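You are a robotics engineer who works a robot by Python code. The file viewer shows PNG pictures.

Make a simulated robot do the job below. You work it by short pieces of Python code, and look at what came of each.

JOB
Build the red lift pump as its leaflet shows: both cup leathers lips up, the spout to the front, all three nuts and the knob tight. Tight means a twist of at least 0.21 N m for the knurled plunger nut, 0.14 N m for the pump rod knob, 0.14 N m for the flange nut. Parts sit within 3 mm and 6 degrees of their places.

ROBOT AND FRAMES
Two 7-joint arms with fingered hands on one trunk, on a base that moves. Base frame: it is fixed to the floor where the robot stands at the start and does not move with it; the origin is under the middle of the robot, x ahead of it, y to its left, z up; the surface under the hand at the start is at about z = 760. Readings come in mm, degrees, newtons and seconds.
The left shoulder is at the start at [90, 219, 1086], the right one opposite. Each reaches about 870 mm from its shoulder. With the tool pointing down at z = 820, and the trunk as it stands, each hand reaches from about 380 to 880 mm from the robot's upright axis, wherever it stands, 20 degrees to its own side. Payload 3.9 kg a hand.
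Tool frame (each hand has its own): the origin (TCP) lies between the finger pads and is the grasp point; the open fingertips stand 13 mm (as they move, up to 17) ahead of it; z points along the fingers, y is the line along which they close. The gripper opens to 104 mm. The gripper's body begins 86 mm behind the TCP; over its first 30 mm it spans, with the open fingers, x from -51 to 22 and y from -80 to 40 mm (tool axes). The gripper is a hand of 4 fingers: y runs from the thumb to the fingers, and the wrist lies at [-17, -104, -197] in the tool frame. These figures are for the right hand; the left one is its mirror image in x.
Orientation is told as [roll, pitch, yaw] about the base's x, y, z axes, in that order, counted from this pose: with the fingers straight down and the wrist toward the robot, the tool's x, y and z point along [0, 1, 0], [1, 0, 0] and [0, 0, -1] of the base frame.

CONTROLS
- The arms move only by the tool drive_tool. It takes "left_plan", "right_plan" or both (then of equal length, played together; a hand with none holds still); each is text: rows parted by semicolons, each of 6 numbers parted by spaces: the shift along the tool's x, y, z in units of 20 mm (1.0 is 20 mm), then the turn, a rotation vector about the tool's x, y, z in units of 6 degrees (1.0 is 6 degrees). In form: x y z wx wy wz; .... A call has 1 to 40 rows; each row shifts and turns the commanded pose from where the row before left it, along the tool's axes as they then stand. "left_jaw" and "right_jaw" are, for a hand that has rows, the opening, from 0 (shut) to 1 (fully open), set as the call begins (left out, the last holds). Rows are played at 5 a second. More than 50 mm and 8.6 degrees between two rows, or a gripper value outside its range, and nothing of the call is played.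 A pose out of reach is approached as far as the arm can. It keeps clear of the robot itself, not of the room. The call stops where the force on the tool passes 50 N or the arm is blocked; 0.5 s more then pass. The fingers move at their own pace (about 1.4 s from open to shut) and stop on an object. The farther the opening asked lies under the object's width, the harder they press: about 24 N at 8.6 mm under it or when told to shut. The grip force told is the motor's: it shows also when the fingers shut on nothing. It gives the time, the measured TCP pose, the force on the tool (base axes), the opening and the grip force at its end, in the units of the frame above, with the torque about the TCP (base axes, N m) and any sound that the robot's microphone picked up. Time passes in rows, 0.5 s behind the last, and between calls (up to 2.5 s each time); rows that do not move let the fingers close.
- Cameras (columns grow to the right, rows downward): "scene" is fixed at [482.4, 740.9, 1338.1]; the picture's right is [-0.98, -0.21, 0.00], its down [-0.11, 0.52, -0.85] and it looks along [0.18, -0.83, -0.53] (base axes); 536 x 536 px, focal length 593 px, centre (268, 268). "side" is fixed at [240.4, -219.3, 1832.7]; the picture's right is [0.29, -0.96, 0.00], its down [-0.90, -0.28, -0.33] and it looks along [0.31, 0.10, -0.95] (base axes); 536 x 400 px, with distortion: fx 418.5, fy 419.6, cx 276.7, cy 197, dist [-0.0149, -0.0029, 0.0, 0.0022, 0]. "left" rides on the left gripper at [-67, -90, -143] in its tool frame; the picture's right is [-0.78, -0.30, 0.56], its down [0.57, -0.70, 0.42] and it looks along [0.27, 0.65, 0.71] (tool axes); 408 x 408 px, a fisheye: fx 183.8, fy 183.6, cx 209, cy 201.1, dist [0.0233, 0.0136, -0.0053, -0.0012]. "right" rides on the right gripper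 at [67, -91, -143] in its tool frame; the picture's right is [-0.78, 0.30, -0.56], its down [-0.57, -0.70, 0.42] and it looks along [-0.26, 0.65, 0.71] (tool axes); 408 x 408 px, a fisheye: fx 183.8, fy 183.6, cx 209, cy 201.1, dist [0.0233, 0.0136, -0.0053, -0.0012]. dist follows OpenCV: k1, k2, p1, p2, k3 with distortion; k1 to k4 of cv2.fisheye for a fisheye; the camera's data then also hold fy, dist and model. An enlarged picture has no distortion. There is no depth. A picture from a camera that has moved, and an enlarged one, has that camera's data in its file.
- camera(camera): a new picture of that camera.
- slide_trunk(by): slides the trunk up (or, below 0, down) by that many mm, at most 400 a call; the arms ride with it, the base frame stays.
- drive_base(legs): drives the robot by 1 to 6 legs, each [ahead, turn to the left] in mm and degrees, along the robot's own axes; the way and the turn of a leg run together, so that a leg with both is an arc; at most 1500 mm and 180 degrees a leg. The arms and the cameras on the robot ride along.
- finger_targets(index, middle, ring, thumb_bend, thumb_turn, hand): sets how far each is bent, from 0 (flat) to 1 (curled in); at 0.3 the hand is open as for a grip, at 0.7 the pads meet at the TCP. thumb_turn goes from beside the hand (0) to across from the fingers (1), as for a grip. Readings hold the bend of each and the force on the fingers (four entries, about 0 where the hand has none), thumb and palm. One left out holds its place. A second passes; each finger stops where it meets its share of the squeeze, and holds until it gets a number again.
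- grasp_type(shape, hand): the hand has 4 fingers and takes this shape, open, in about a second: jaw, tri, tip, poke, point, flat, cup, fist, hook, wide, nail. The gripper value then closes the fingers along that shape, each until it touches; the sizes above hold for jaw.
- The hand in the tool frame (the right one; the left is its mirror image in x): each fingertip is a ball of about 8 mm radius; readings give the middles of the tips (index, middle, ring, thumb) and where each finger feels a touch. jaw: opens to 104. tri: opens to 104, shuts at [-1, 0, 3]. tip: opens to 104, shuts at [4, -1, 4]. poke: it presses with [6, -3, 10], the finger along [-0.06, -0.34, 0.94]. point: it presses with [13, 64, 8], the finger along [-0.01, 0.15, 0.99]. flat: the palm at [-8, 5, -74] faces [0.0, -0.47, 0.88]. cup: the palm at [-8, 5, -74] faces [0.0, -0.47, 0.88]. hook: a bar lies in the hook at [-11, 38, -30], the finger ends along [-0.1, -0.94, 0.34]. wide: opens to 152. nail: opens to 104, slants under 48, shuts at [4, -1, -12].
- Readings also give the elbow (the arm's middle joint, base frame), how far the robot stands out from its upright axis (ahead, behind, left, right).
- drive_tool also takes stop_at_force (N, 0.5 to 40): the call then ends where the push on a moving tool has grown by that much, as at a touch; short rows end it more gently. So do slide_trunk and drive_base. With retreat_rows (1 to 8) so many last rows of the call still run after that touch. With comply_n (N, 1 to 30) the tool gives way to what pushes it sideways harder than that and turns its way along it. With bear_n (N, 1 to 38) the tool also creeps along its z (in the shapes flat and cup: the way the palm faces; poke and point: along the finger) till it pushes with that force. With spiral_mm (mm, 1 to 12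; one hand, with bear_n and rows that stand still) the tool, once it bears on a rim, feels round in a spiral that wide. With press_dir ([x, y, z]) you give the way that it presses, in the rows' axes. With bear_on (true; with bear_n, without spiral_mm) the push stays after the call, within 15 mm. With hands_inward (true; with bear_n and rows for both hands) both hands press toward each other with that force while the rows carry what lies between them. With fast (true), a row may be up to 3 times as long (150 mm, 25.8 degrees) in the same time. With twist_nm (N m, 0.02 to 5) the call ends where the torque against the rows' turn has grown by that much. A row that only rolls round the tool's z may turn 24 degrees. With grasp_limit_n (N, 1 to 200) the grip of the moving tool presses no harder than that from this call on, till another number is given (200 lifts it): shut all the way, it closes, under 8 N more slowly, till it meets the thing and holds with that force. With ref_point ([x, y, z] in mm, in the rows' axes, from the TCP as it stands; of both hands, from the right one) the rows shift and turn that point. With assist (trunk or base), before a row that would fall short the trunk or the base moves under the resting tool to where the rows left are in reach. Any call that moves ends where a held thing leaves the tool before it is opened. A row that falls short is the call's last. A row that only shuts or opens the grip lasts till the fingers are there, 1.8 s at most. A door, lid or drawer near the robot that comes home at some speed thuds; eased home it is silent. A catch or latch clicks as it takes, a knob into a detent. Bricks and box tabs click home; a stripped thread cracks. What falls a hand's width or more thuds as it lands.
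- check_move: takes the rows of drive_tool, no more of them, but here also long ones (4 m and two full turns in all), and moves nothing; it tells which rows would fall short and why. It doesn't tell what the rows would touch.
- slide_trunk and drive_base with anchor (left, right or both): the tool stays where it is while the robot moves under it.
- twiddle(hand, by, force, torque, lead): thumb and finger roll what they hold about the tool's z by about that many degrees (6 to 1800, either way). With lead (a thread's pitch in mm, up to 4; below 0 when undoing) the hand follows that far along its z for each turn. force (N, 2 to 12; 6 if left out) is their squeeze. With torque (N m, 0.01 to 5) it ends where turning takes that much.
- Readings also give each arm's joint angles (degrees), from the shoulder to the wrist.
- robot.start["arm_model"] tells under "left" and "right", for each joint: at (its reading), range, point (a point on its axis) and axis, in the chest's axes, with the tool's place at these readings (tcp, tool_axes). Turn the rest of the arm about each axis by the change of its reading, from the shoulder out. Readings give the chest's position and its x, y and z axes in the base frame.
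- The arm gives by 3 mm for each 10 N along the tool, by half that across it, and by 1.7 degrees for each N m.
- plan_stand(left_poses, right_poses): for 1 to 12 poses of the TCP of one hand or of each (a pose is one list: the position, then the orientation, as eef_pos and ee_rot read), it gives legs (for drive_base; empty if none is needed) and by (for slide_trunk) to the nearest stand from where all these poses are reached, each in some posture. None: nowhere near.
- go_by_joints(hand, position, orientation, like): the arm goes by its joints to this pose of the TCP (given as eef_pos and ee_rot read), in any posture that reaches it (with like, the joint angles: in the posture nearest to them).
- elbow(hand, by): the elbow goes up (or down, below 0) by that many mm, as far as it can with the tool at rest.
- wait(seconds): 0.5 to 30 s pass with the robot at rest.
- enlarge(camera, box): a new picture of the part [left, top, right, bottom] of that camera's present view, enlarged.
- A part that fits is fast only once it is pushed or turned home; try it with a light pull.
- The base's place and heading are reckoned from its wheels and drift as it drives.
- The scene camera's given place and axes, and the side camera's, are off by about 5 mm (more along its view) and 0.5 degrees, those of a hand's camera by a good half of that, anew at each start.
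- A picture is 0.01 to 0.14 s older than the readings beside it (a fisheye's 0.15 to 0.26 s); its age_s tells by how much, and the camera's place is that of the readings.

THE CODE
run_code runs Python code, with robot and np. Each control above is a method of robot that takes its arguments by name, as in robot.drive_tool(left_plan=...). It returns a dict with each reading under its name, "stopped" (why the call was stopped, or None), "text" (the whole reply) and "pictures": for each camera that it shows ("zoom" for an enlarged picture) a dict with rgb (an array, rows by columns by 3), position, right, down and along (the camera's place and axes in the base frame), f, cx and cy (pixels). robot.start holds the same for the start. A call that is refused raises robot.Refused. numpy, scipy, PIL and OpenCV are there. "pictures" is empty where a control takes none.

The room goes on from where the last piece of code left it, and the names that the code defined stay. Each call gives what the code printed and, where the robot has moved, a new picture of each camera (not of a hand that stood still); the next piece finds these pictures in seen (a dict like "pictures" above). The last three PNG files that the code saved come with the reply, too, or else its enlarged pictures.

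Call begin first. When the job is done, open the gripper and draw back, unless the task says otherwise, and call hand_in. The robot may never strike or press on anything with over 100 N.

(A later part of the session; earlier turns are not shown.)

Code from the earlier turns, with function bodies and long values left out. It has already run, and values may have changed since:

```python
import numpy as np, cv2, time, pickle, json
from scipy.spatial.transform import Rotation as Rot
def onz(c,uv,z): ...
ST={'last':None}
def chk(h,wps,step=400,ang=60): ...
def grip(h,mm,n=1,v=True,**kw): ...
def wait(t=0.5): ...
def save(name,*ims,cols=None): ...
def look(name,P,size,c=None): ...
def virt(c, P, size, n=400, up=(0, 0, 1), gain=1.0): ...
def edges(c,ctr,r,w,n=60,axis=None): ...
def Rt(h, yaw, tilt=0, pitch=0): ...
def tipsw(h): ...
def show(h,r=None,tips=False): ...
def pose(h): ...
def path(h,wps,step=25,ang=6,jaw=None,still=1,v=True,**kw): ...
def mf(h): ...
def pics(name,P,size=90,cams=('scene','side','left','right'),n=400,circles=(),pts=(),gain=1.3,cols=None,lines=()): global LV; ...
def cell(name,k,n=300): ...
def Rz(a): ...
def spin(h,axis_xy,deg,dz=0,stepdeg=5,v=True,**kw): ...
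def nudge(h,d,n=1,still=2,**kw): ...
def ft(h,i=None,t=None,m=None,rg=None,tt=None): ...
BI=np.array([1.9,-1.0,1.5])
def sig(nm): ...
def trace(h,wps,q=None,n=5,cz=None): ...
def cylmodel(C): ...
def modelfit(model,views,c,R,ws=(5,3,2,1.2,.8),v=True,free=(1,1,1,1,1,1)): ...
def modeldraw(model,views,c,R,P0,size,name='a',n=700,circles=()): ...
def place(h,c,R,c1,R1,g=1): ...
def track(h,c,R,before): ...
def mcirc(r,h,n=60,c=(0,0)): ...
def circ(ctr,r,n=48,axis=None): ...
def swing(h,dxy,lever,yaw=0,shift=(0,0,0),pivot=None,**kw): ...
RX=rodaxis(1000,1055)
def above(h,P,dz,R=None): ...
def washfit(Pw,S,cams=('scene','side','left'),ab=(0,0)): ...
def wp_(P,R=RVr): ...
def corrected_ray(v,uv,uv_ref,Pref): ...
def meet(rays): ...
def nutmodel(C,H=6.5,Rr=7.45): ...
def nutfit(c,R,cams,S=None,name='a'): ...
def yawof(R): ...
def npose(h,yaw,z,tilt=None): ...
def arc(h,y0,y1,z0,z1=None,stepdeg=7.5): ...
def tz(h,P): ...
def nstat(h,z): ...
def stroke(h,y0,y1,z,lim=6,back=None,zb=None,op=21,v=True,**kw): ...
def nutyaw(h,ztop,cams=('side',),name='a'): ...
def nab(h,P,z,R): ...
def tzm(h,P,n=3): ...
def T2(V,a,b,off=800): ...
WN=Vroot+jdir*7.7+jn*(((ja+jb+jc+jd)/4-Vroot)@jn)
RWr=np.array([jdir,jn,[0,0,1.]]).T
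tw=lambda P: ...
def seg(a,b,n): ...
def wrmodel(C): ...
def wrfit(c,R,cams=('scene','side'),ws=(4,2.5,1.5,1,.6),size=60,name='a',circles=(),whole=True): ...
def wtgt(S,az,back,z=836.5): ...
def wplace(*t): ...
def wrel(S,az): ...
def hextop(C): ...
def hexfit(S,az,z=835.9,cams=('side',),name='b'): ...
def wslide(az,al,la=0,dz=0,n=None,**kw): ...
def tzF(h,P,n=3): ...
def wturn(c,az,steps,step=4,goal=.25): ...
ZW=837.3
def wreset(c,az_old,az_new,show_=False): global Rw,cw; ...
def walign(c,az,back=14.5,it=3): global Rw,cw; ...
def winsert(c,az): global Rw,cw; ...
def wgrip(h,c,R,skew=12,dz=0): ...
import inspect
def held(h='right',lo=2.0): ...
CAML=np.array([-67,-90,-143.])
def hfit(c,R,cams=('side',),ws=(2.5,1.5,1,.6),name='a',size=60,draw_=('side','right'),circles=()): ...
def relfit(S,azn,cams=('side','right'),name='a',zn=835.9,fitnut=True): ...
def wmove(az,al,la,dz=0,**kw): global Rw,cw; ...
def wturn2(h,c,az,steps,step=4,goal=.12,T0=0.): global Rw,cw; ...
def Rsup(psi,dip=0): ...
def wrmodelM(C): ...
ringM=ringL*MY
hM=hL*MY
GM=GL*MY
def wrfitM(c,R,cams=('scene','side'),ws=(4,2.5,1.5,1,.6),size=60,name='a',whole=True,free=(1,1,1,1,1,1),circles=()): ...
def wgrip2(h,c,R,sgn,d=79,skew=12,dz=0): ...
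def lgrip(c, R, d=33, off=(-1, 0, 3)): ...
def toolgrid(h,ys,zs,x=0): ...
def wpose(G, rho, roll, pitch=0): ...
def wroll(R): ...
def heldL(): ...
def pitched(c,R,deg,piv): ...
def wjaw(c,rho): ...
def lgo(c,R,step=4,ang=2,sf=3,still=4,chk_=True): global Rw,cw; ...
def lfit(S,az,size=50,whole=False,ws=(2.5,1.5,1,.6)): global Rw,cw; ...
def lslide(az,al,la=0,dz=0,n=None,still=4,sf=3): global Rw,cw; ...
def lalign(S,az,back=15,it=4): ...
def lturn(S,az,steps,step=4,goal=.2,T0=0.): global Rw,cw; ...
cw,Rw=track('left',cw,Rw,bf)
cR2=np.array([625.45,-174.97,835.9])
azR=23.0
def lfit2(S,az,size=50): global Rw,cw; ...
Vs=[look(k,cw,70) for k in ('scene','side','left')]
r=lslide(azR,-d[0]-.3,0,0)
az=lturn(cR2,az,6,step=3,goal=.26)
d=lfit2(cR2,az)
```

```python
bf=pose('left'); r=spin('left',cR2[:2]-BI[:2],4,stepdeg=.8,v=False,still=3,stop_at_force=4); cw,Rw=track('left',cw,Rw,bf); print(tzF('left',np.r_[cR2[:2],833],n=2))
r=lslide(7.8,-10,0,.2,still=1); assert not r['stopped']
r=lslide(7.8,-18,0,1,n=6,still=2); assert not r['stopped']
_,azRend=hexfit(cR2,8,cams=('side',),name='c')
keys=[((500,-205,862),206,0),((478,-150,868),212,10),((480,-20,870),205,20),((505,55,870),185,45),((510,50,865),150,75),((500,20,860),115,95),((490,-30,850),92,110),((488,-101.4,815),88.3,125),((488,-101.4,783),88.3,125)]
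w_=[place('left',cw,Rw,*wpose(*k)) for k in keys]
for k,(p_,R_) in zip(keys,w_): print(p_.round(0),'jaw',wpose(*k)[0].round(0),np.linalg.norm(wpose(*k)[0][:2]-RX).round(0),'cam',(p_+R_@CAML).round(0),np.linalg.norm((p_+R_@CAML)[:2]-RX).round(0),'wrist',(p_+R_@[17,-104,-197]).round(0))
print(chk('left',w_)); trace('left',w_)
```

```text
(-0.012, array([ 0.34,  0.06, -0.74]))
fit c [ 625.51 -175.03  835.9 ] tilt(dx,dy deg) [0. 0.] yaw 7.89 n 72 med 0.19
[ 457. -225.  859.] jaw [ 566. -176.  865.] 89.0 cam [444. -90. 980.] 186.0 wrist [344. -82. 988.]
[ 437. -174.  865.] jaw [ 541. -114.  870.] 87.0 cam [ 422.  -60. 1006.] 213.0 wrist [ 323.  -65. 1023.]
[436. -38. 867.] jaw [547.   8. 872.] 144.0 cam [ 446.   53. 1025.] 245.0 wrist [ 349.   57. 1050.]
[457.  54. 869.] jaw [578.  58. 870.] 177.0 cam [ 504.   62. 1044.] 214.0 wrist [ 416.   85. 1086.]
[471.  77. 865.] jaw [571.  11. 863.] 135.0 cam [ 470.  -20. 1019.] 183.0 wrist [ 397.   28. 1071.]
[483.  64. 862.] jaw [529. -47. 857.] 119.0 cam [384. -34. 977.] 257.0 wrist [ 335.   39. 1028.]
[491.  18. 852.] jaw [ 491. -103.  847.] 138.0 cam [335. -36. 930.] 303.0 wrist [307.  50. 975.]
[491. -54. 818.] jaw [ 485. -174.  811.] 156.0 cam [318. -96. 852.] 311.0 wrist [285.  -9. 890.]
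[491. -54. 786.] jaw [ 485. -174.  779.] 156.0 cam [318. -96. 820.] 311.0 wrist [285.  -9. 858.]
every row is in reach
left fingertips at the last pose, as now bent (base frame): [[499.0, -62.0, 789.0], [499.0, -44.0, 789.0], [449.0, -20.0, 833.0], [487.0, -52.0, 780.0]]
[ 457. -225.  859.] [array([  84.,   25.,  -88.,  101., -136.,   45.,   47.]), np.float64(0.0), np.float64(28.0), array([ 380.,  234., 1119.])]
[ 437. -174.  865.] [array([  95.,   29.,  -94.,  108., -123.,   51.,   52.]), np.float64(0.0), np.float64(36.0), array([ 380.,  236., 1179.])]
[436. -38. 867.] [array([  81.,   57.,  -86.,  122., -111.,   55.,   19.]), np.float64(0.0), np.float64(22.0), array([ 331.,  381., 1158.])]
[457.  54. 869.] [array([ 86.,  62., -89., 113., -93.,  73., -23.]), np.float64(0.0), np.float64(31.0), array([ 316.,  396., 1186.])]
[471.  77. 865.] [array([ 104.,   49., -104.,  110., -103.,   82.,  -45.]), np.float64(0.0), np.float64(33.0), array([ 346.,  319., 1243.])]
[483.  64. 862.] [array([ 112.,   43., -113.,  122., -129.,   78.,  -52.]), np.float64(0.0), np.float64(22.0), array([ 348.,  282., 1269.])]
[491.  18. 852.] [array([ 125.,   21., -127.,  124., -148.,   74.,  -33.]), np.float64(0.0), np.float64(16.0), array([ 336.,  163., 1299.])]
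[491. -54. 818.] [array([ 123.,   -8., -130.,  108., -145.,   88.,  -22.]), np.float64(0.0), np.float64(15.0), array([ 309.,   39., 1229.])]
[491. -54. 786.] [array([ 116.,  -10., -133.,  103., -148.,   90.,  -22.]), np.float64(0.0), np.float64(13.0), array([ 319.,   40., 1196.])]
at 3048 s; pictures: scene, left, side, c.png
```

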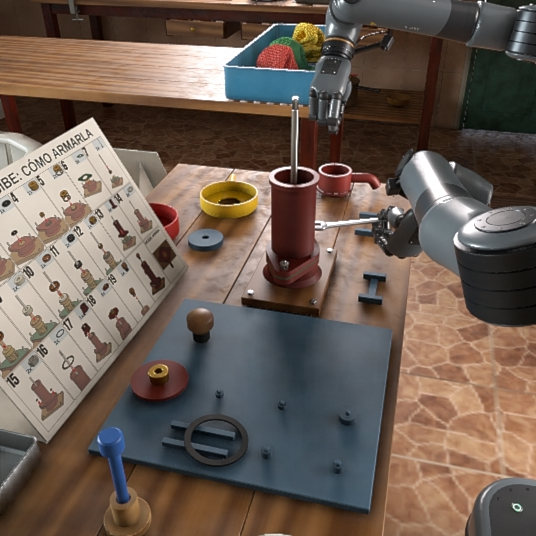

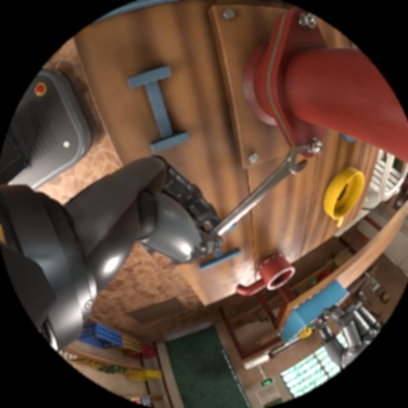

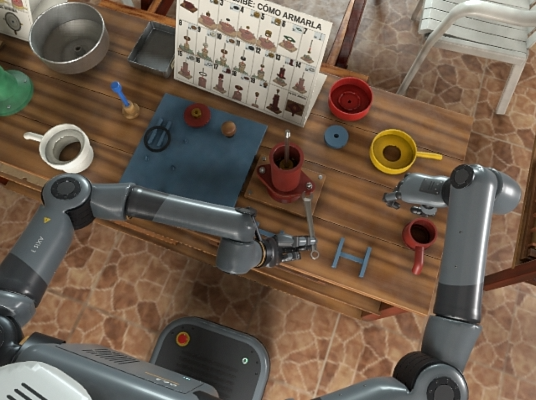

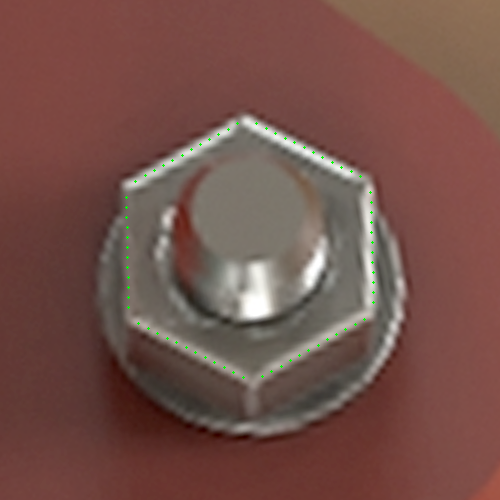

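```python
keys[-2]=((488,-101.4,815),88.3,122)
bf=pose('left'); w_=[place('left',cw,Rw,*wpose(*k)) for k in keys[:-1]]
t_=chk('left',w_); assert 'every row' in t_,t_
r=path('left',w_[:4],step=10,ang=3.5,still=1); assert heldL() and not r['stopped']
r=path('left',w_[4:6],step=10,ang=3.5,still=1); assert heldL() and not r['stopped']
r=path('left',w_[6:],step=8,ang=3,still=3); print(ST['last']['left_touch'],ST['last']['left_joint angles'])
c_,R_=track('left',cw,Rw,bf)
M=c_+R_@(ringM/2); Vs=[look(k,M,200) for k in ('scene','side','left')]
modeldraw(wrmodelM,Vs,c_,R_,M,190,name='a',n=600)
```

```text
l t=3055.6 p=[457.6, 55.8, 869.1] rpy=[-7.9, 35.6, 83.6] F=[0.3, -0.6, -0.3] T=[-0.01, 0.04, -0.03] w=0.2 g=19.0 ff=[10.4, 7.6, 0.0, 0.0, 17.5, 0.0] j4:31
l t=3061.2 p=[481.6, 65.0, 861.0] rpy=[0.7, -14.1, 15.3] F=[-0.4, -0.1, -0.7] T=[0.03, 0.0, 0.02] w=0.2 g=19.4 ff=[9.7, 7.7, 0.0, 0.0, 17.5, 0.1] j4:21
l t=3065.9 p=[492.4, -55.2, 817.8] rpy=[6.9, -40.6, -14.3] F=[-0.4, 0.1, -1.0] T=[0.06, 0.0, -0.02] w=0.2 g=19.3 ff=[9.4, 7.6, 0.1, 0.1, 17.5, 0.0] j5:0
[[-8.2, 2.4, 2.9], [10.5, 0.6, 3.1], None, [0.3, -3.5, 3.4]] [104.3, 13.5, -118.2, 112.9, -163.8, 93.8, -44.8]
at 3066 s; pictures: scene, left, side, a.png
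```

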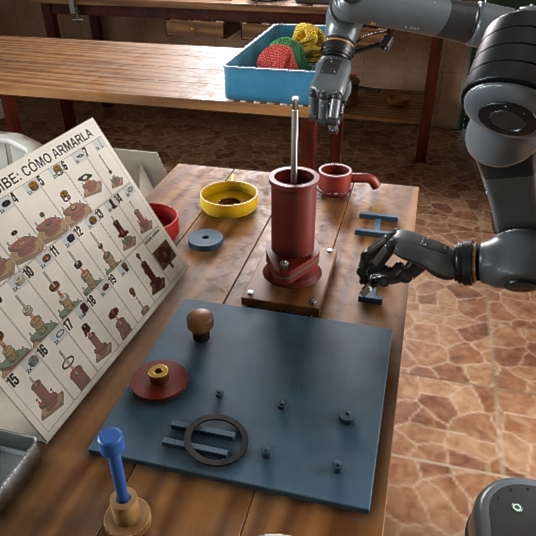

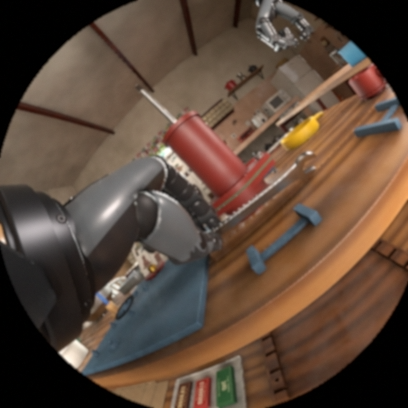

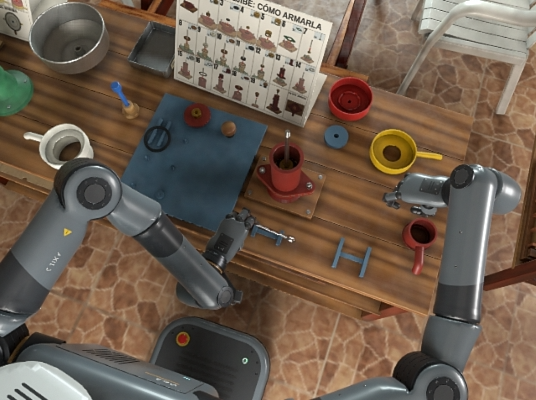

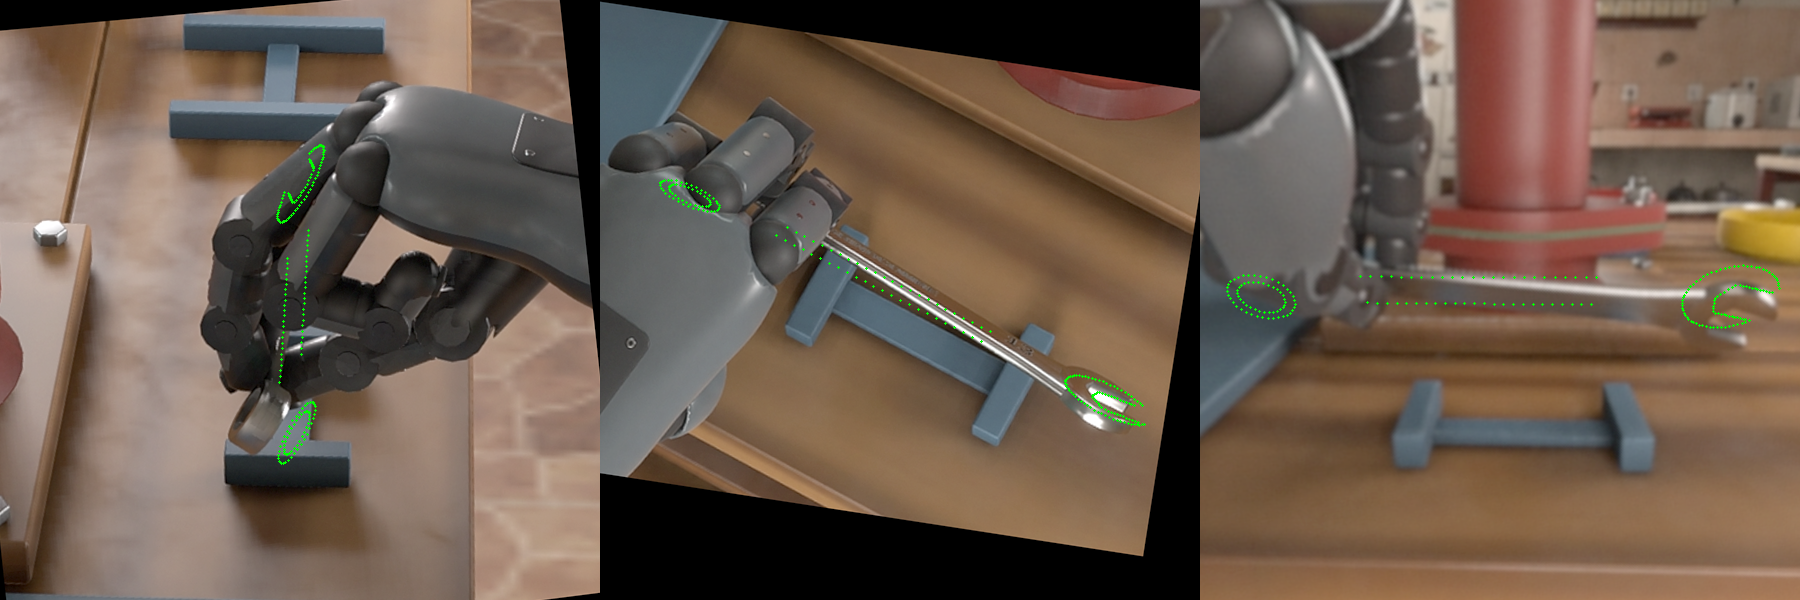

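```python
def wrmodel2(C):
    P1,T1=wrmodelM(C); P2=P1*[1,1,-1]-[0,0,5.4]; return (P1,T1) if C[2]>-2.7 else (P2,T1*[1,1,-1])
Gp=c_+R_@(ringM*[1,1,0]+hM*31+[0,0,-2.7])
Q=Rz(-4)@Rot.from_rotvec([np.radians(1.5),0,0]).as_matrix()
c1,R1=Gp+[3,0,0]+Q@(c_-Gp),Q@R_
c1,R1=modelfit(wrmodel2,Vs,c1,R1,(4,3,2,1.5,1)); print(wroll(R1),c1+R1@GM,c1+R1@ringM)
Ls={'v'+k:virt(V,M,190,600) for k,V in zip(('scene','side','left'),Vs)}
for uv in ((851-600,229),(800-600,335),(1040-600,328),(987-600,432)): print(onz(Ls['vside'],uv,776).round(1))
modeldraw(wrmodel2,Vs,c1,R1,M,190,name='a',n=600)
```

```text
fit c [ 478.56 -170.89  806.72] tilt(dx,dy deg) [-48.61   7.83] yaw -89.0 n 519 med 0.24
(np.float64(82.3), np.float64(59.1), np.float64(2.4)) [489.15 -99.36 813.34] [495.96 -21.55 814.44]
[509.4 -69.7 776. ]
[469.8 -70.9 776. ]
[ 506.7 -140.2  776. ]
[ 467.7 -139.9  776. ]
at 3066 s; pictures: a.png
```

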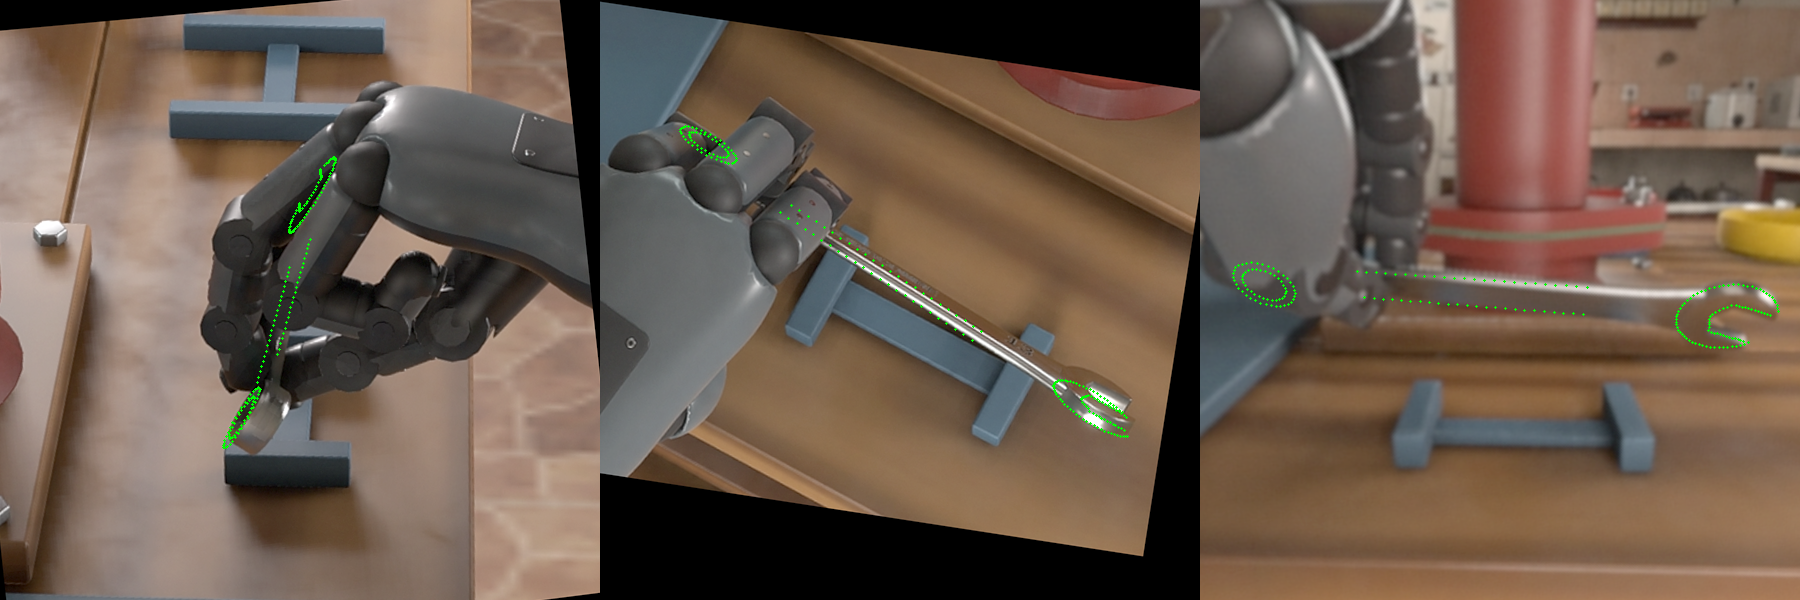

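```python
cw,Rw=c1,R1
ct,Rtg=wpose((490,-101.4,792),87,121)
print(chk('left',[place('left',cw,Rw,ct,Rtg),place('left',cw,Rw,ct-[0,0,12],Rtg)]))
lgo(ct,Rtg,step=5); show('left')
r=lslide(0,0,0,-13,n=13,sf=1.5,still=1); wait(.5); show('left'); print(mf('left'),cw+Rw@GM)
M=cw+Rw@(ringM/2); Vs=[look(k,M,200) for k in ('scene','side','left')]
modeldraw(wrmodel2,Vs,cw,Rw,M,190,name='a',n=600)
```

```text
every row is in reach
left fingertips at the last pose, as now bent (base frame): [[496.0, -64.0, 784.0], [497.0, -46.0, 784.0], [446.0, -25.0, 830.0], [484.0, -56.0, 776.0]]
l t=3067.9 p=[488.9, -56.1, 794.0] rpy=[3.8, -41.1, -7.7] F=[-0.7, -0.5, -0.2] T=[0.03, 0.02, 0.02] w=0.2 g=18.9 ff=[9.3, 7.7, 0.0, 0.1, 17.4, 0.0] j5:1
  >> stopped in row 14 (left hand): the force on the tool changed by as much as was asked; the commanded pose now lies on the row's line, as far along as the tool got
stopped in row 14 (left hand): the force on the tool changed by as much as was asked; the commanded pose now lies on the row's line, as far along as the tool got
l t=3071.9 p=[488.7, -57.4, 782.0] rpy=[3.7, -41.1, -7.5] F=[0.3, 0.2, 0.4] T=[0.01, 0.04, 0.02] w=0.2 g=19.2 ff=[10.7, 6.9, 0.0, 0.2, 17.4, 0.1] j5:-0
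[0.24, -0.19, 0.53] [ 489.58 -102.34  779.34]
at 3072 s; pictures: scene, left, side, a.png
```

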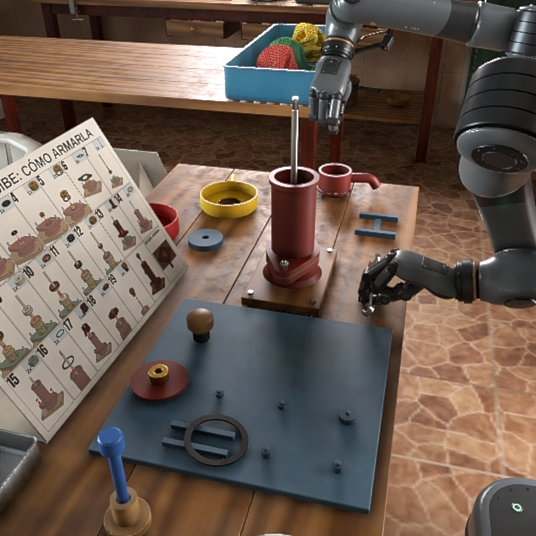

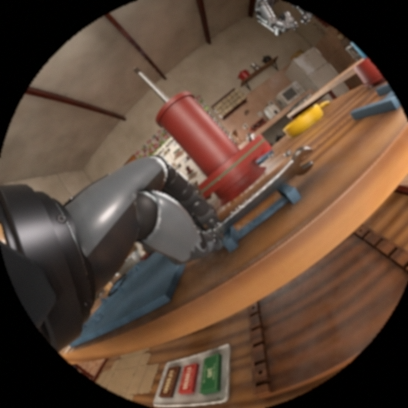

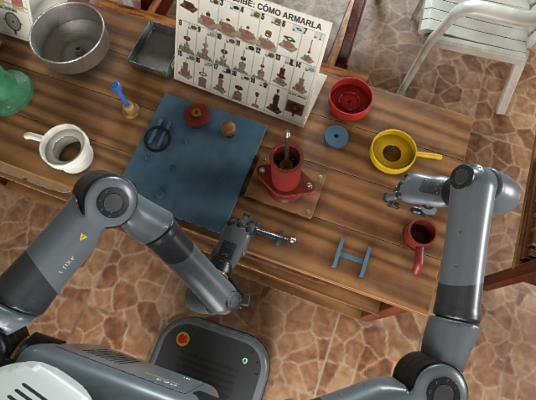

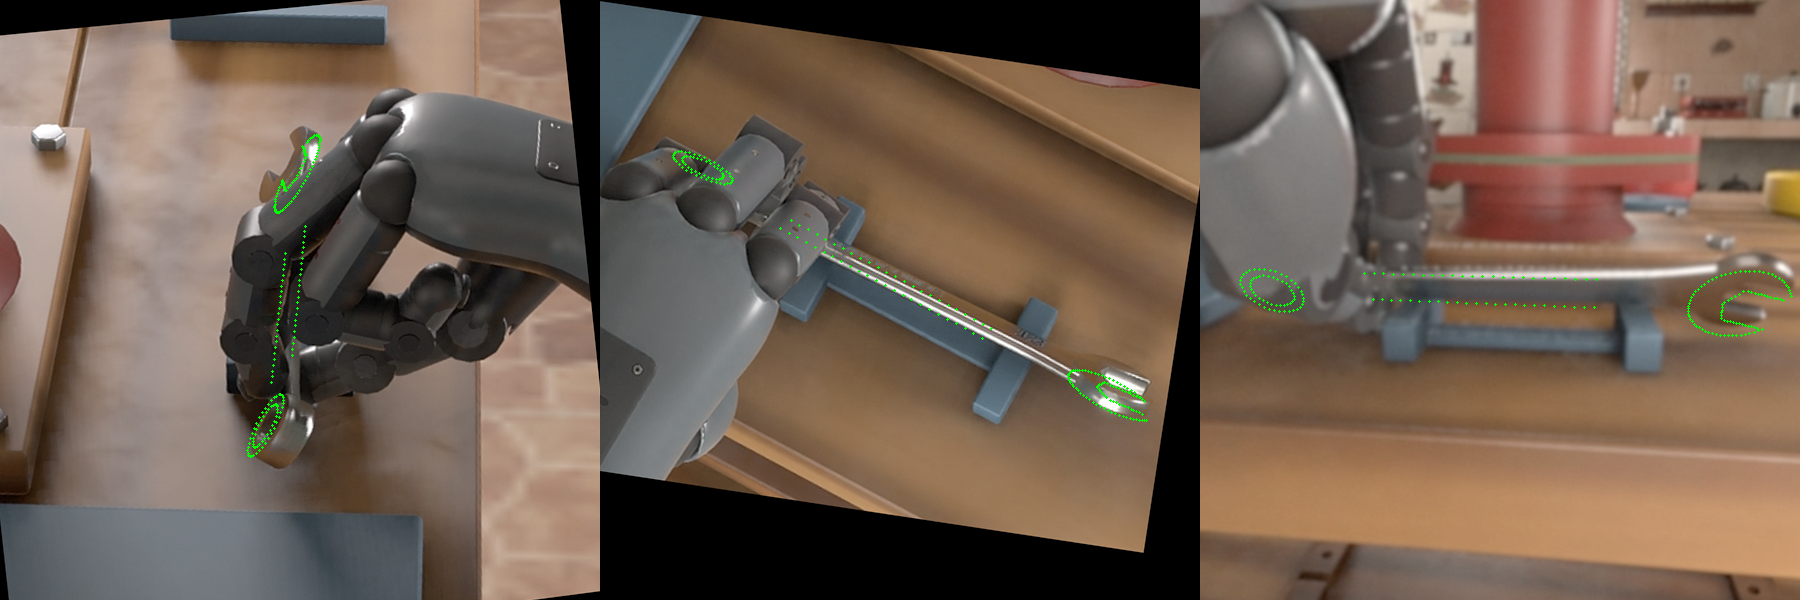

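```python
grip('left',8,n=3); 
ft('left',i=.52,m=.52); show('left',tips=True); print(tipsw('left').round(0))
r=nudge('left',(-12,0,0.5),n=8,still=2,stop_at_force=2); show('left')
L=pics('a',(487,-100,780),190,cams=('scene','side','left'),n=600)
```

```text
l t=3073.6 p=[488.6, -57.5, 782.0] rpy=[3.8, -41.1, -7.5] F=[-0.1, -0.6, 0.3] T=[0.01, 0.01, 0.02] w=6.6 g=0.0 ff=[0.1, 0.0, 0.0, 0.0, 0.3, 0.0] j5:-0
   tips=[[-7.9, 10.7, 3.5], [11.1, 11.5, 4.4], [29.7, -5.6, -57.2], [0.4, -11.8, 3.0]] bend=[0.67, 0.67, 0.97, 0.67, 1.0]
l t=3074.9 p=[488.7, -57.4, 782.0] rpy=[3.8, -41.1, -7.5] F=[0.1, -0.5, 0.6] T=[0.0, -0.01, 0.04] w=29.0 g=0.5 ff=[0.0, 0.0, 0.1, 0.1, 0.3, 0.0] j5:-0
   tips=[[-10.2, 30.7, 4.4], [11.2, 32.6, 4.3], [30.1, -6.9, -55.2], [0.4, -11.8, 3.0]] bend=[0.52, 0.52, 0.96, 0.68, 1.0]
[[514. -71. 798.]
 [517. -50. 801.]
 [450. -26. 820.]
 [482. -56. 772.]]
l t=3077.1 p=[477.2, -58.0, 781.5] rpy=[3.8, -41.1, -7.5] F=[0.0, -0.3, 0.8] T=[-0.01, -0.02, 0.02] w=29.4 g=0.1 ff=[0.1, 0.0, 0.0, 0.0, 0.0, 0.1] j5:0
at 3077 s; pictures: scene, left, side, a.png
```

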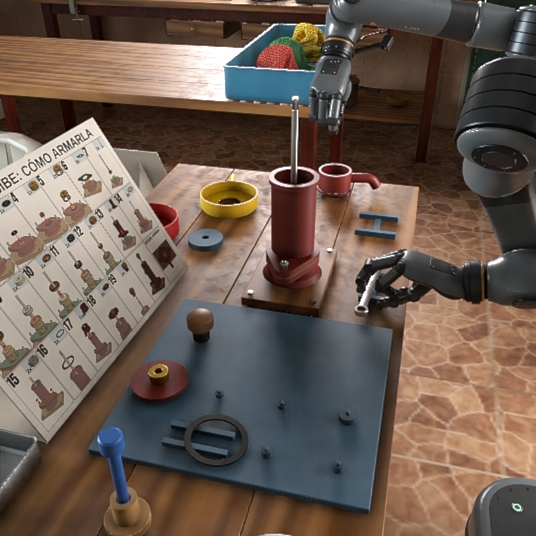

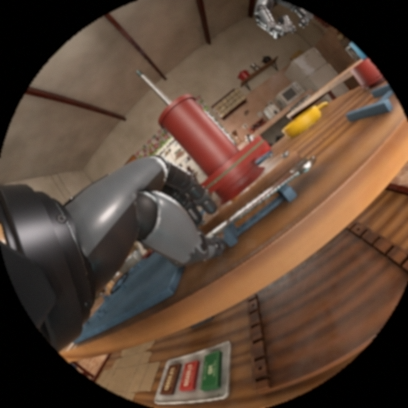

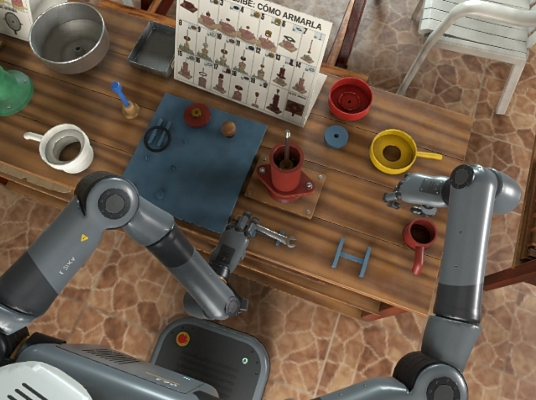

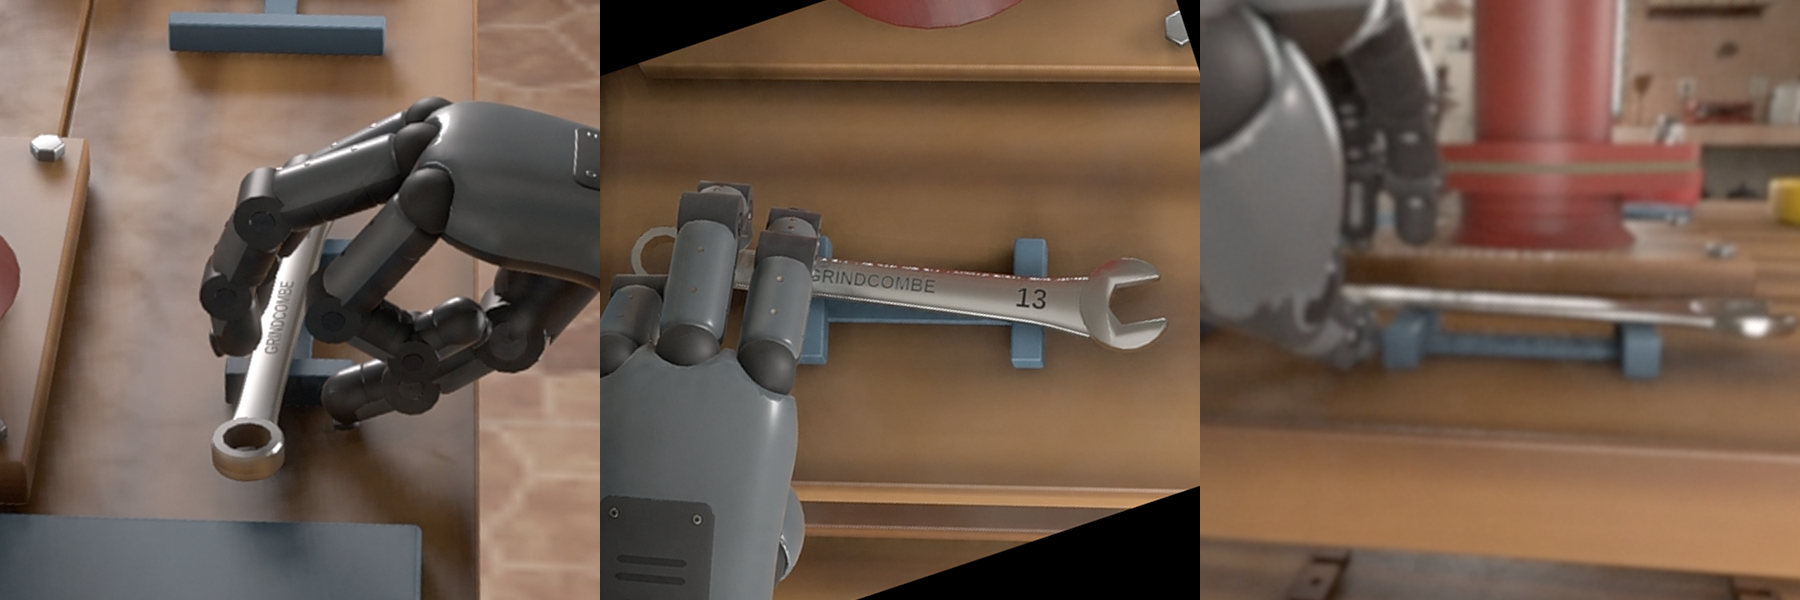

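```python
p,R=pose('left')
r=path('left',[(p+[-6,2,12],R),(p+[-6,10,60],R)],step=6,still=0,stop_at_force=3,v=False); assert not r['stopped']
w_=[(np.array([480,60,900.]),Rt('left',10,0,0)),(np.array([480,300,960.]),Rt('left',40,0,0)),(np.array([470,480,980.]),Rt('left',60,0,0))]
t_=chk('left',w_); print(t_); assert 'every row' in t_
path('left',w_,step=20); print(ST['last']['left_joint angles'])
cW,RW=wrfit(WN+[3,0,0],Rz(-4)@RWr,ws=(5,4,2.5,1.5,1,.6),name='c'); print(cW-WN,np.degrees(Rot.from_matrix(RW@RWr.T).magnitude()))
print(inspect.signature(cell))
```

```text
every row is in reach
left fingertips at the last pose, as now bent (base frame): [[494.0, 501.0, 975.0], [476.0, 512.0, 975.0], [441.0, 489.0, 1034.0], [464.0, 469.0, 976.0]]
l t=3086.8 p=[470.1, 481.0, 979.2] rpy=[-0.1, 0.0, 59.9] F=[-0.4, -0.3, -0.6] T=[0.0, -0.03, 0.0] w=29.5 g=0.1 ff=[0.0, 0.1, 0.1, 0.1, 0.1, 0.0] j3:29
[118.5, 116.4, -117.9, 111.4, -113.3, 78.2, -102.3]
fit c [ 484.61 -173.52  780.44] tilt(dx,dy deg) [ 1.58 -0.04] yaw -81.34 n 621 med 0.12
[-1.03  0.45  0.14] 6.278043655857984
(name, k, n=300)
at 3087 s; pictures: scene, left, side, b.png, c.png
```

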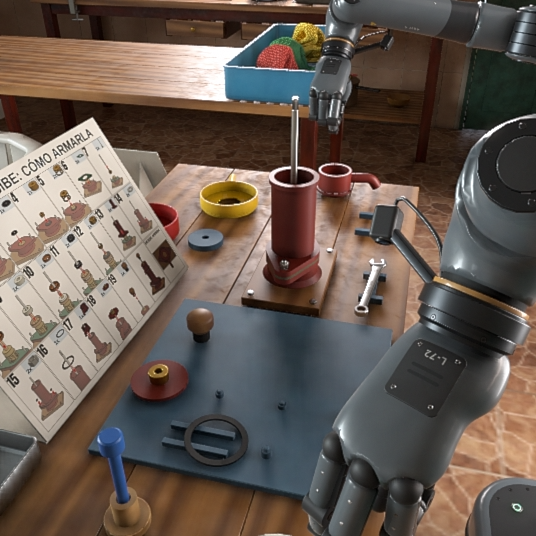

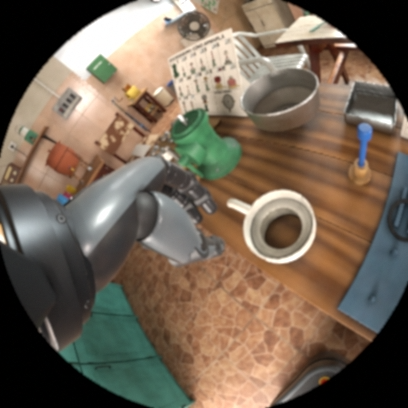

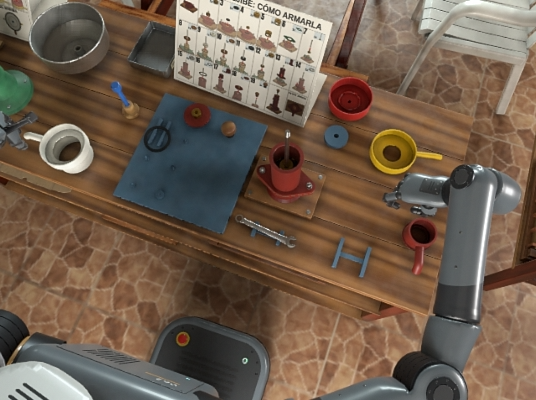

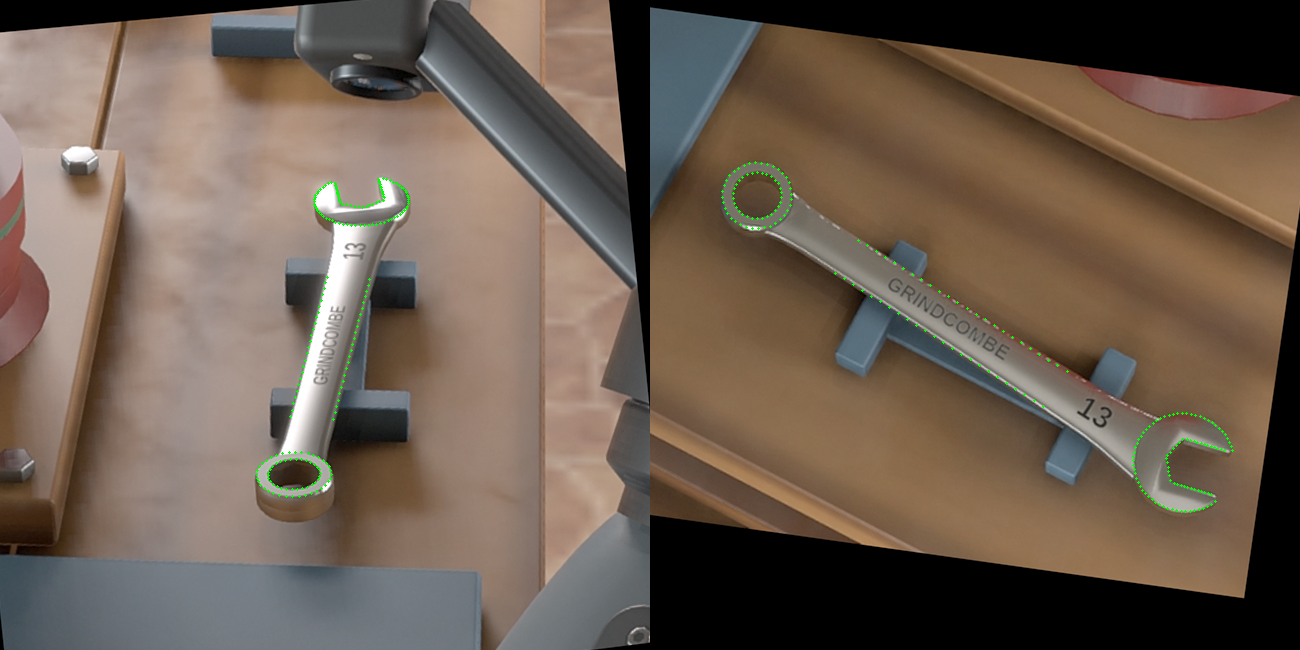

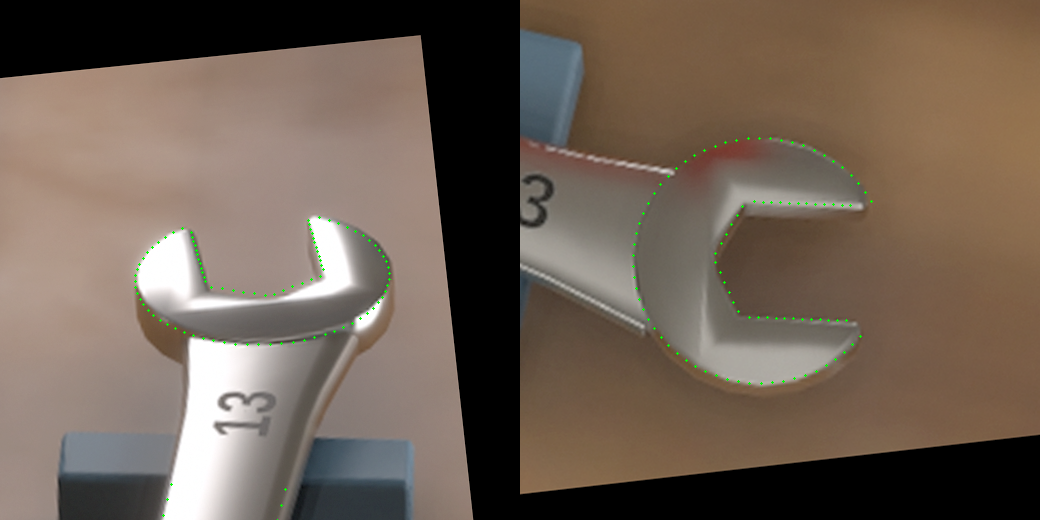

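```python
ims=[cell('scene',k,400) for k in (15,16,17,18,19)]
print([type(i) for i in ims], [np.shape(i) for i in ims])
save('a',*ims,cols=5)
L1=pics('b',(645,272,785),110,cams=('scene','side'),n=600)
L2=pics('c',(594.8,-479,795),150,cams=('scene','side','right'),n=600)
```

```text
[<class 'numpy.ndarray'>, <class 'numpy.ndarray'>, <class 'numpy.ndarray'>, <class 'numpy.ndarray'>, <class 'numpy.ndarray'>] [(583, 400, 3), (583, 400, 3), (583, 400, 3), (583, 400, 3), (583, 400, 3)]
at 3087 s; pictures: a.png, b.png, c.png
```

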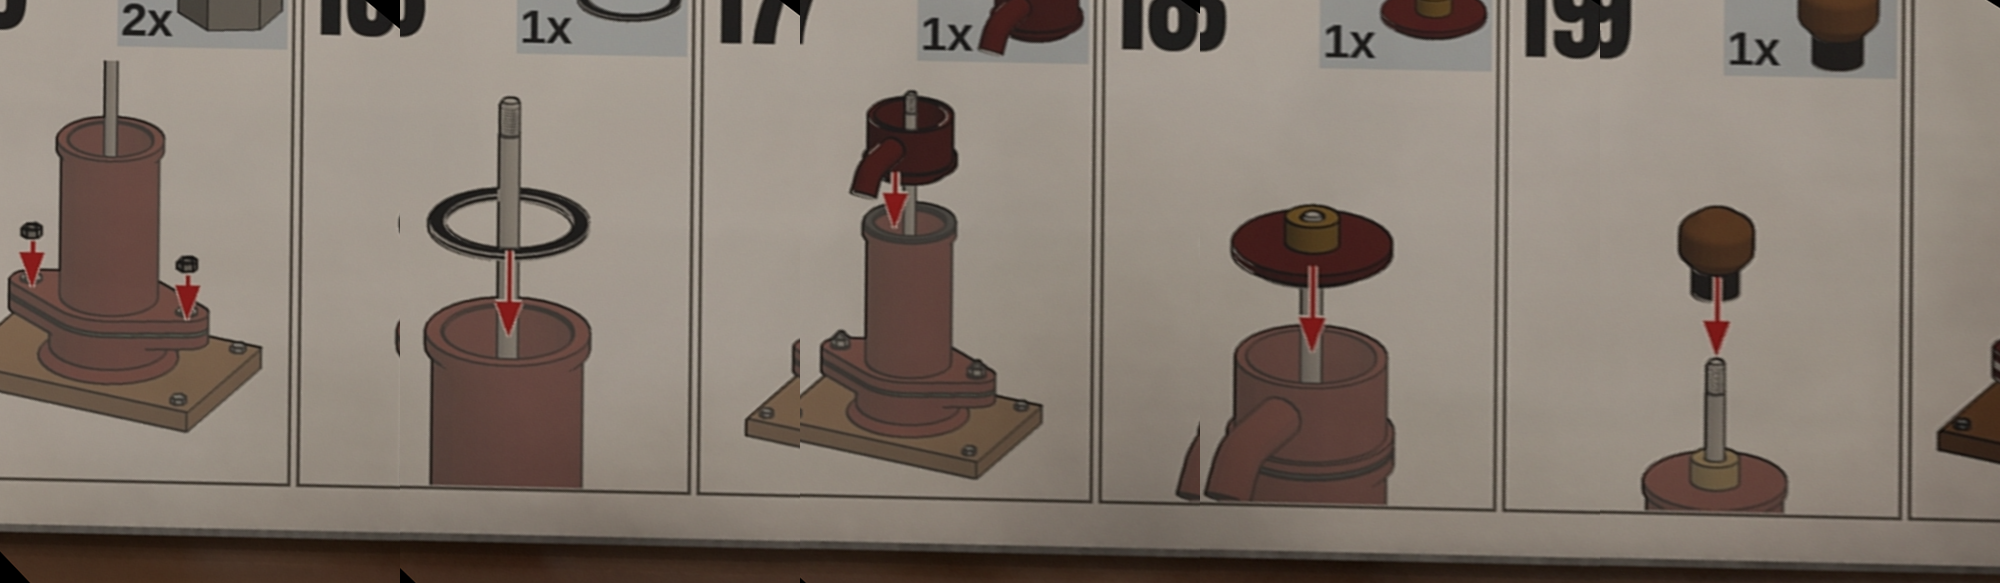

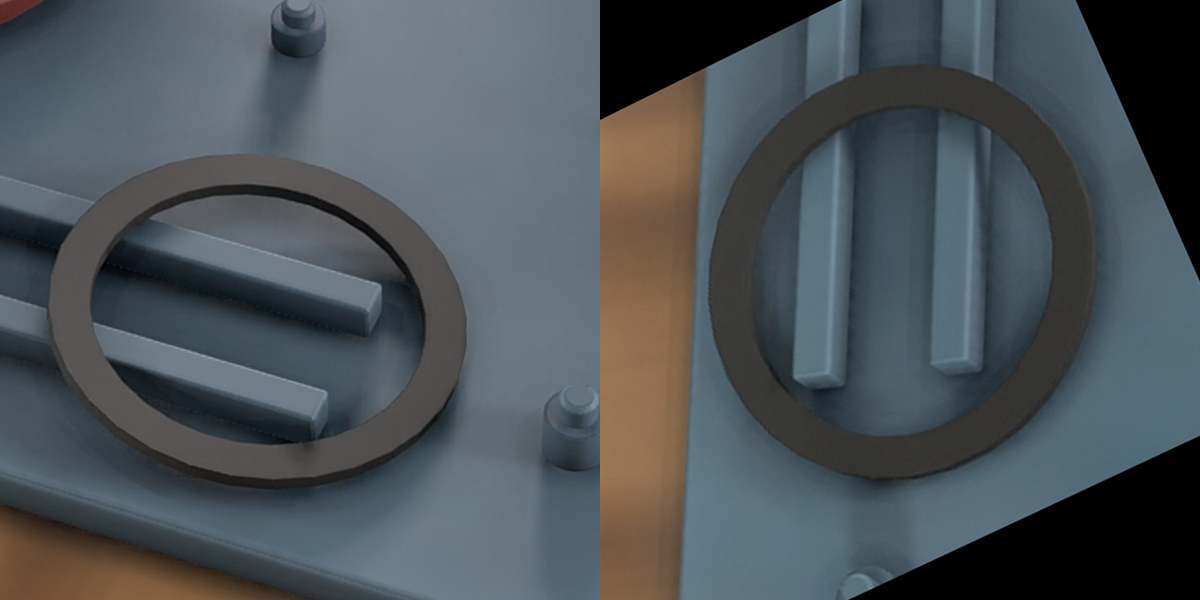

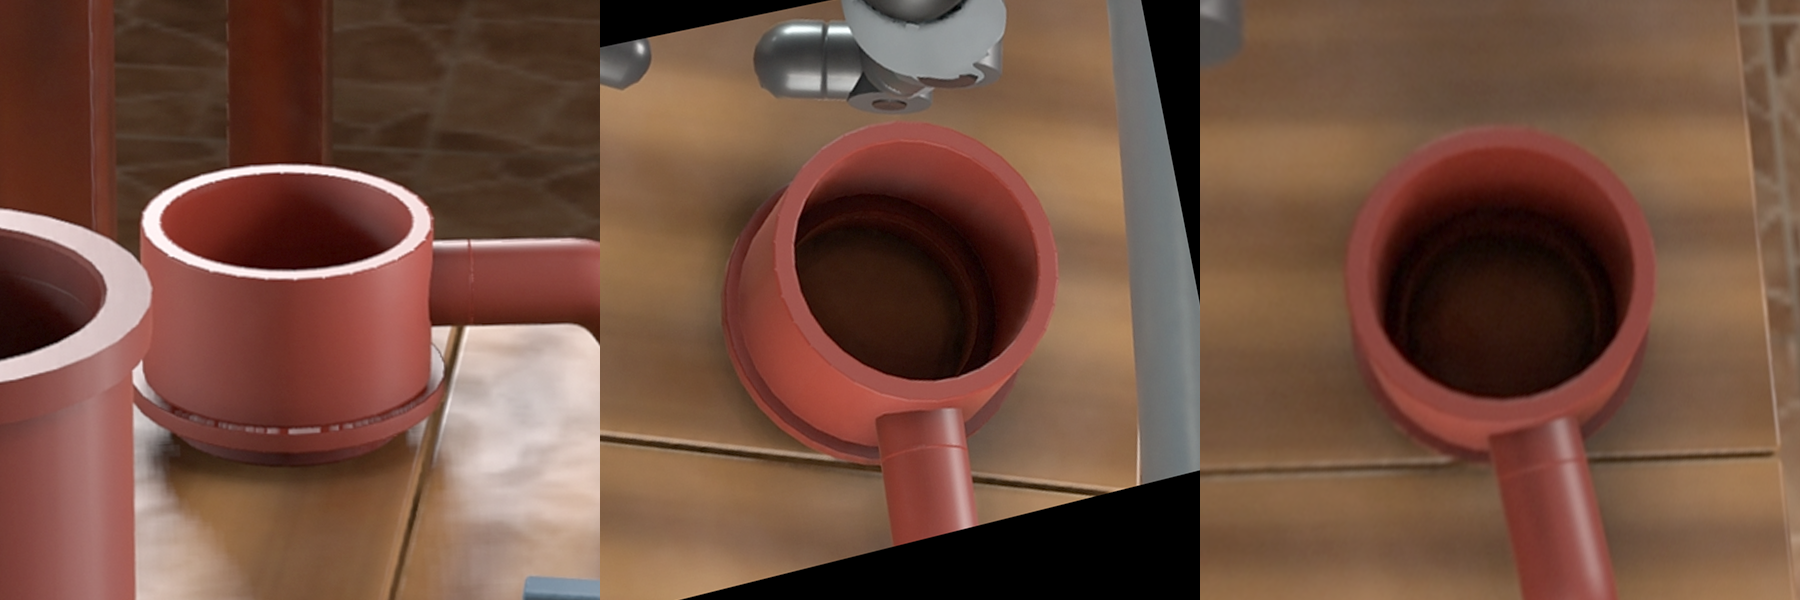

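```python
Vs=[look(k,(645,272,782),120) for k in ('scene','side')]
def ringmodel(ro,ri,t):
    def m(C):
        L=[]
        P,T=mcirc(ro,0,90); L.append((P,T))
        P,T=mcirc(ri,0,80); L.append((P,T))
        return np.vstack([l[0] for l in L]),np.vstack([l[1] for l in L])
    return m
best=[]
for tilt in (0,-5,-9):
    c_,R_=modelfit(ringmodel(38.5,31,2),Vs,(645,272,782),Rot.from_euler('y',tilt,degrees=True).as_matrix(),(4,3,2,1.2,.8,.5),free=(1,1,1,1,1,0))
cK,RK=c_,R_
ims=[]
for V in Vs:
    for r0 in (38.5,31):
        P,st=edges(V,cK,r0,1.5,axis=RK[:,2]); print(r0,np.percentile(np.linalg.norm(P-cK,axis=1),[10,50,90]).round(2))
modeldraw(ringmodel(38.5,31,2),Vs,cK,RK,cK,95,name='a',n=800)
```

```text
fit c [647.83 272.44 781.54] tilt(dx,dy deg) [5.87 4.07] yaw -0.28 n 225 med 0.12
fit c [647.77 272.53 781.56] tilt(dx,dy deg) [5.65 3.86] yaw -0.06 n 223 med 0.12
fit c [644.23 271.51 780.15] tilt(dx,dy deg) [-6.81 -2.69] yaw -0.37 n 180 med 0.1
38.5 [37.49 38.55 39.41]
31 [29.81 30.75 32.  ]
38.5 [37.46 38.2  39.17]
31 [30.3 31.3 32.1]
at 3087 s; pictures: a.png
```

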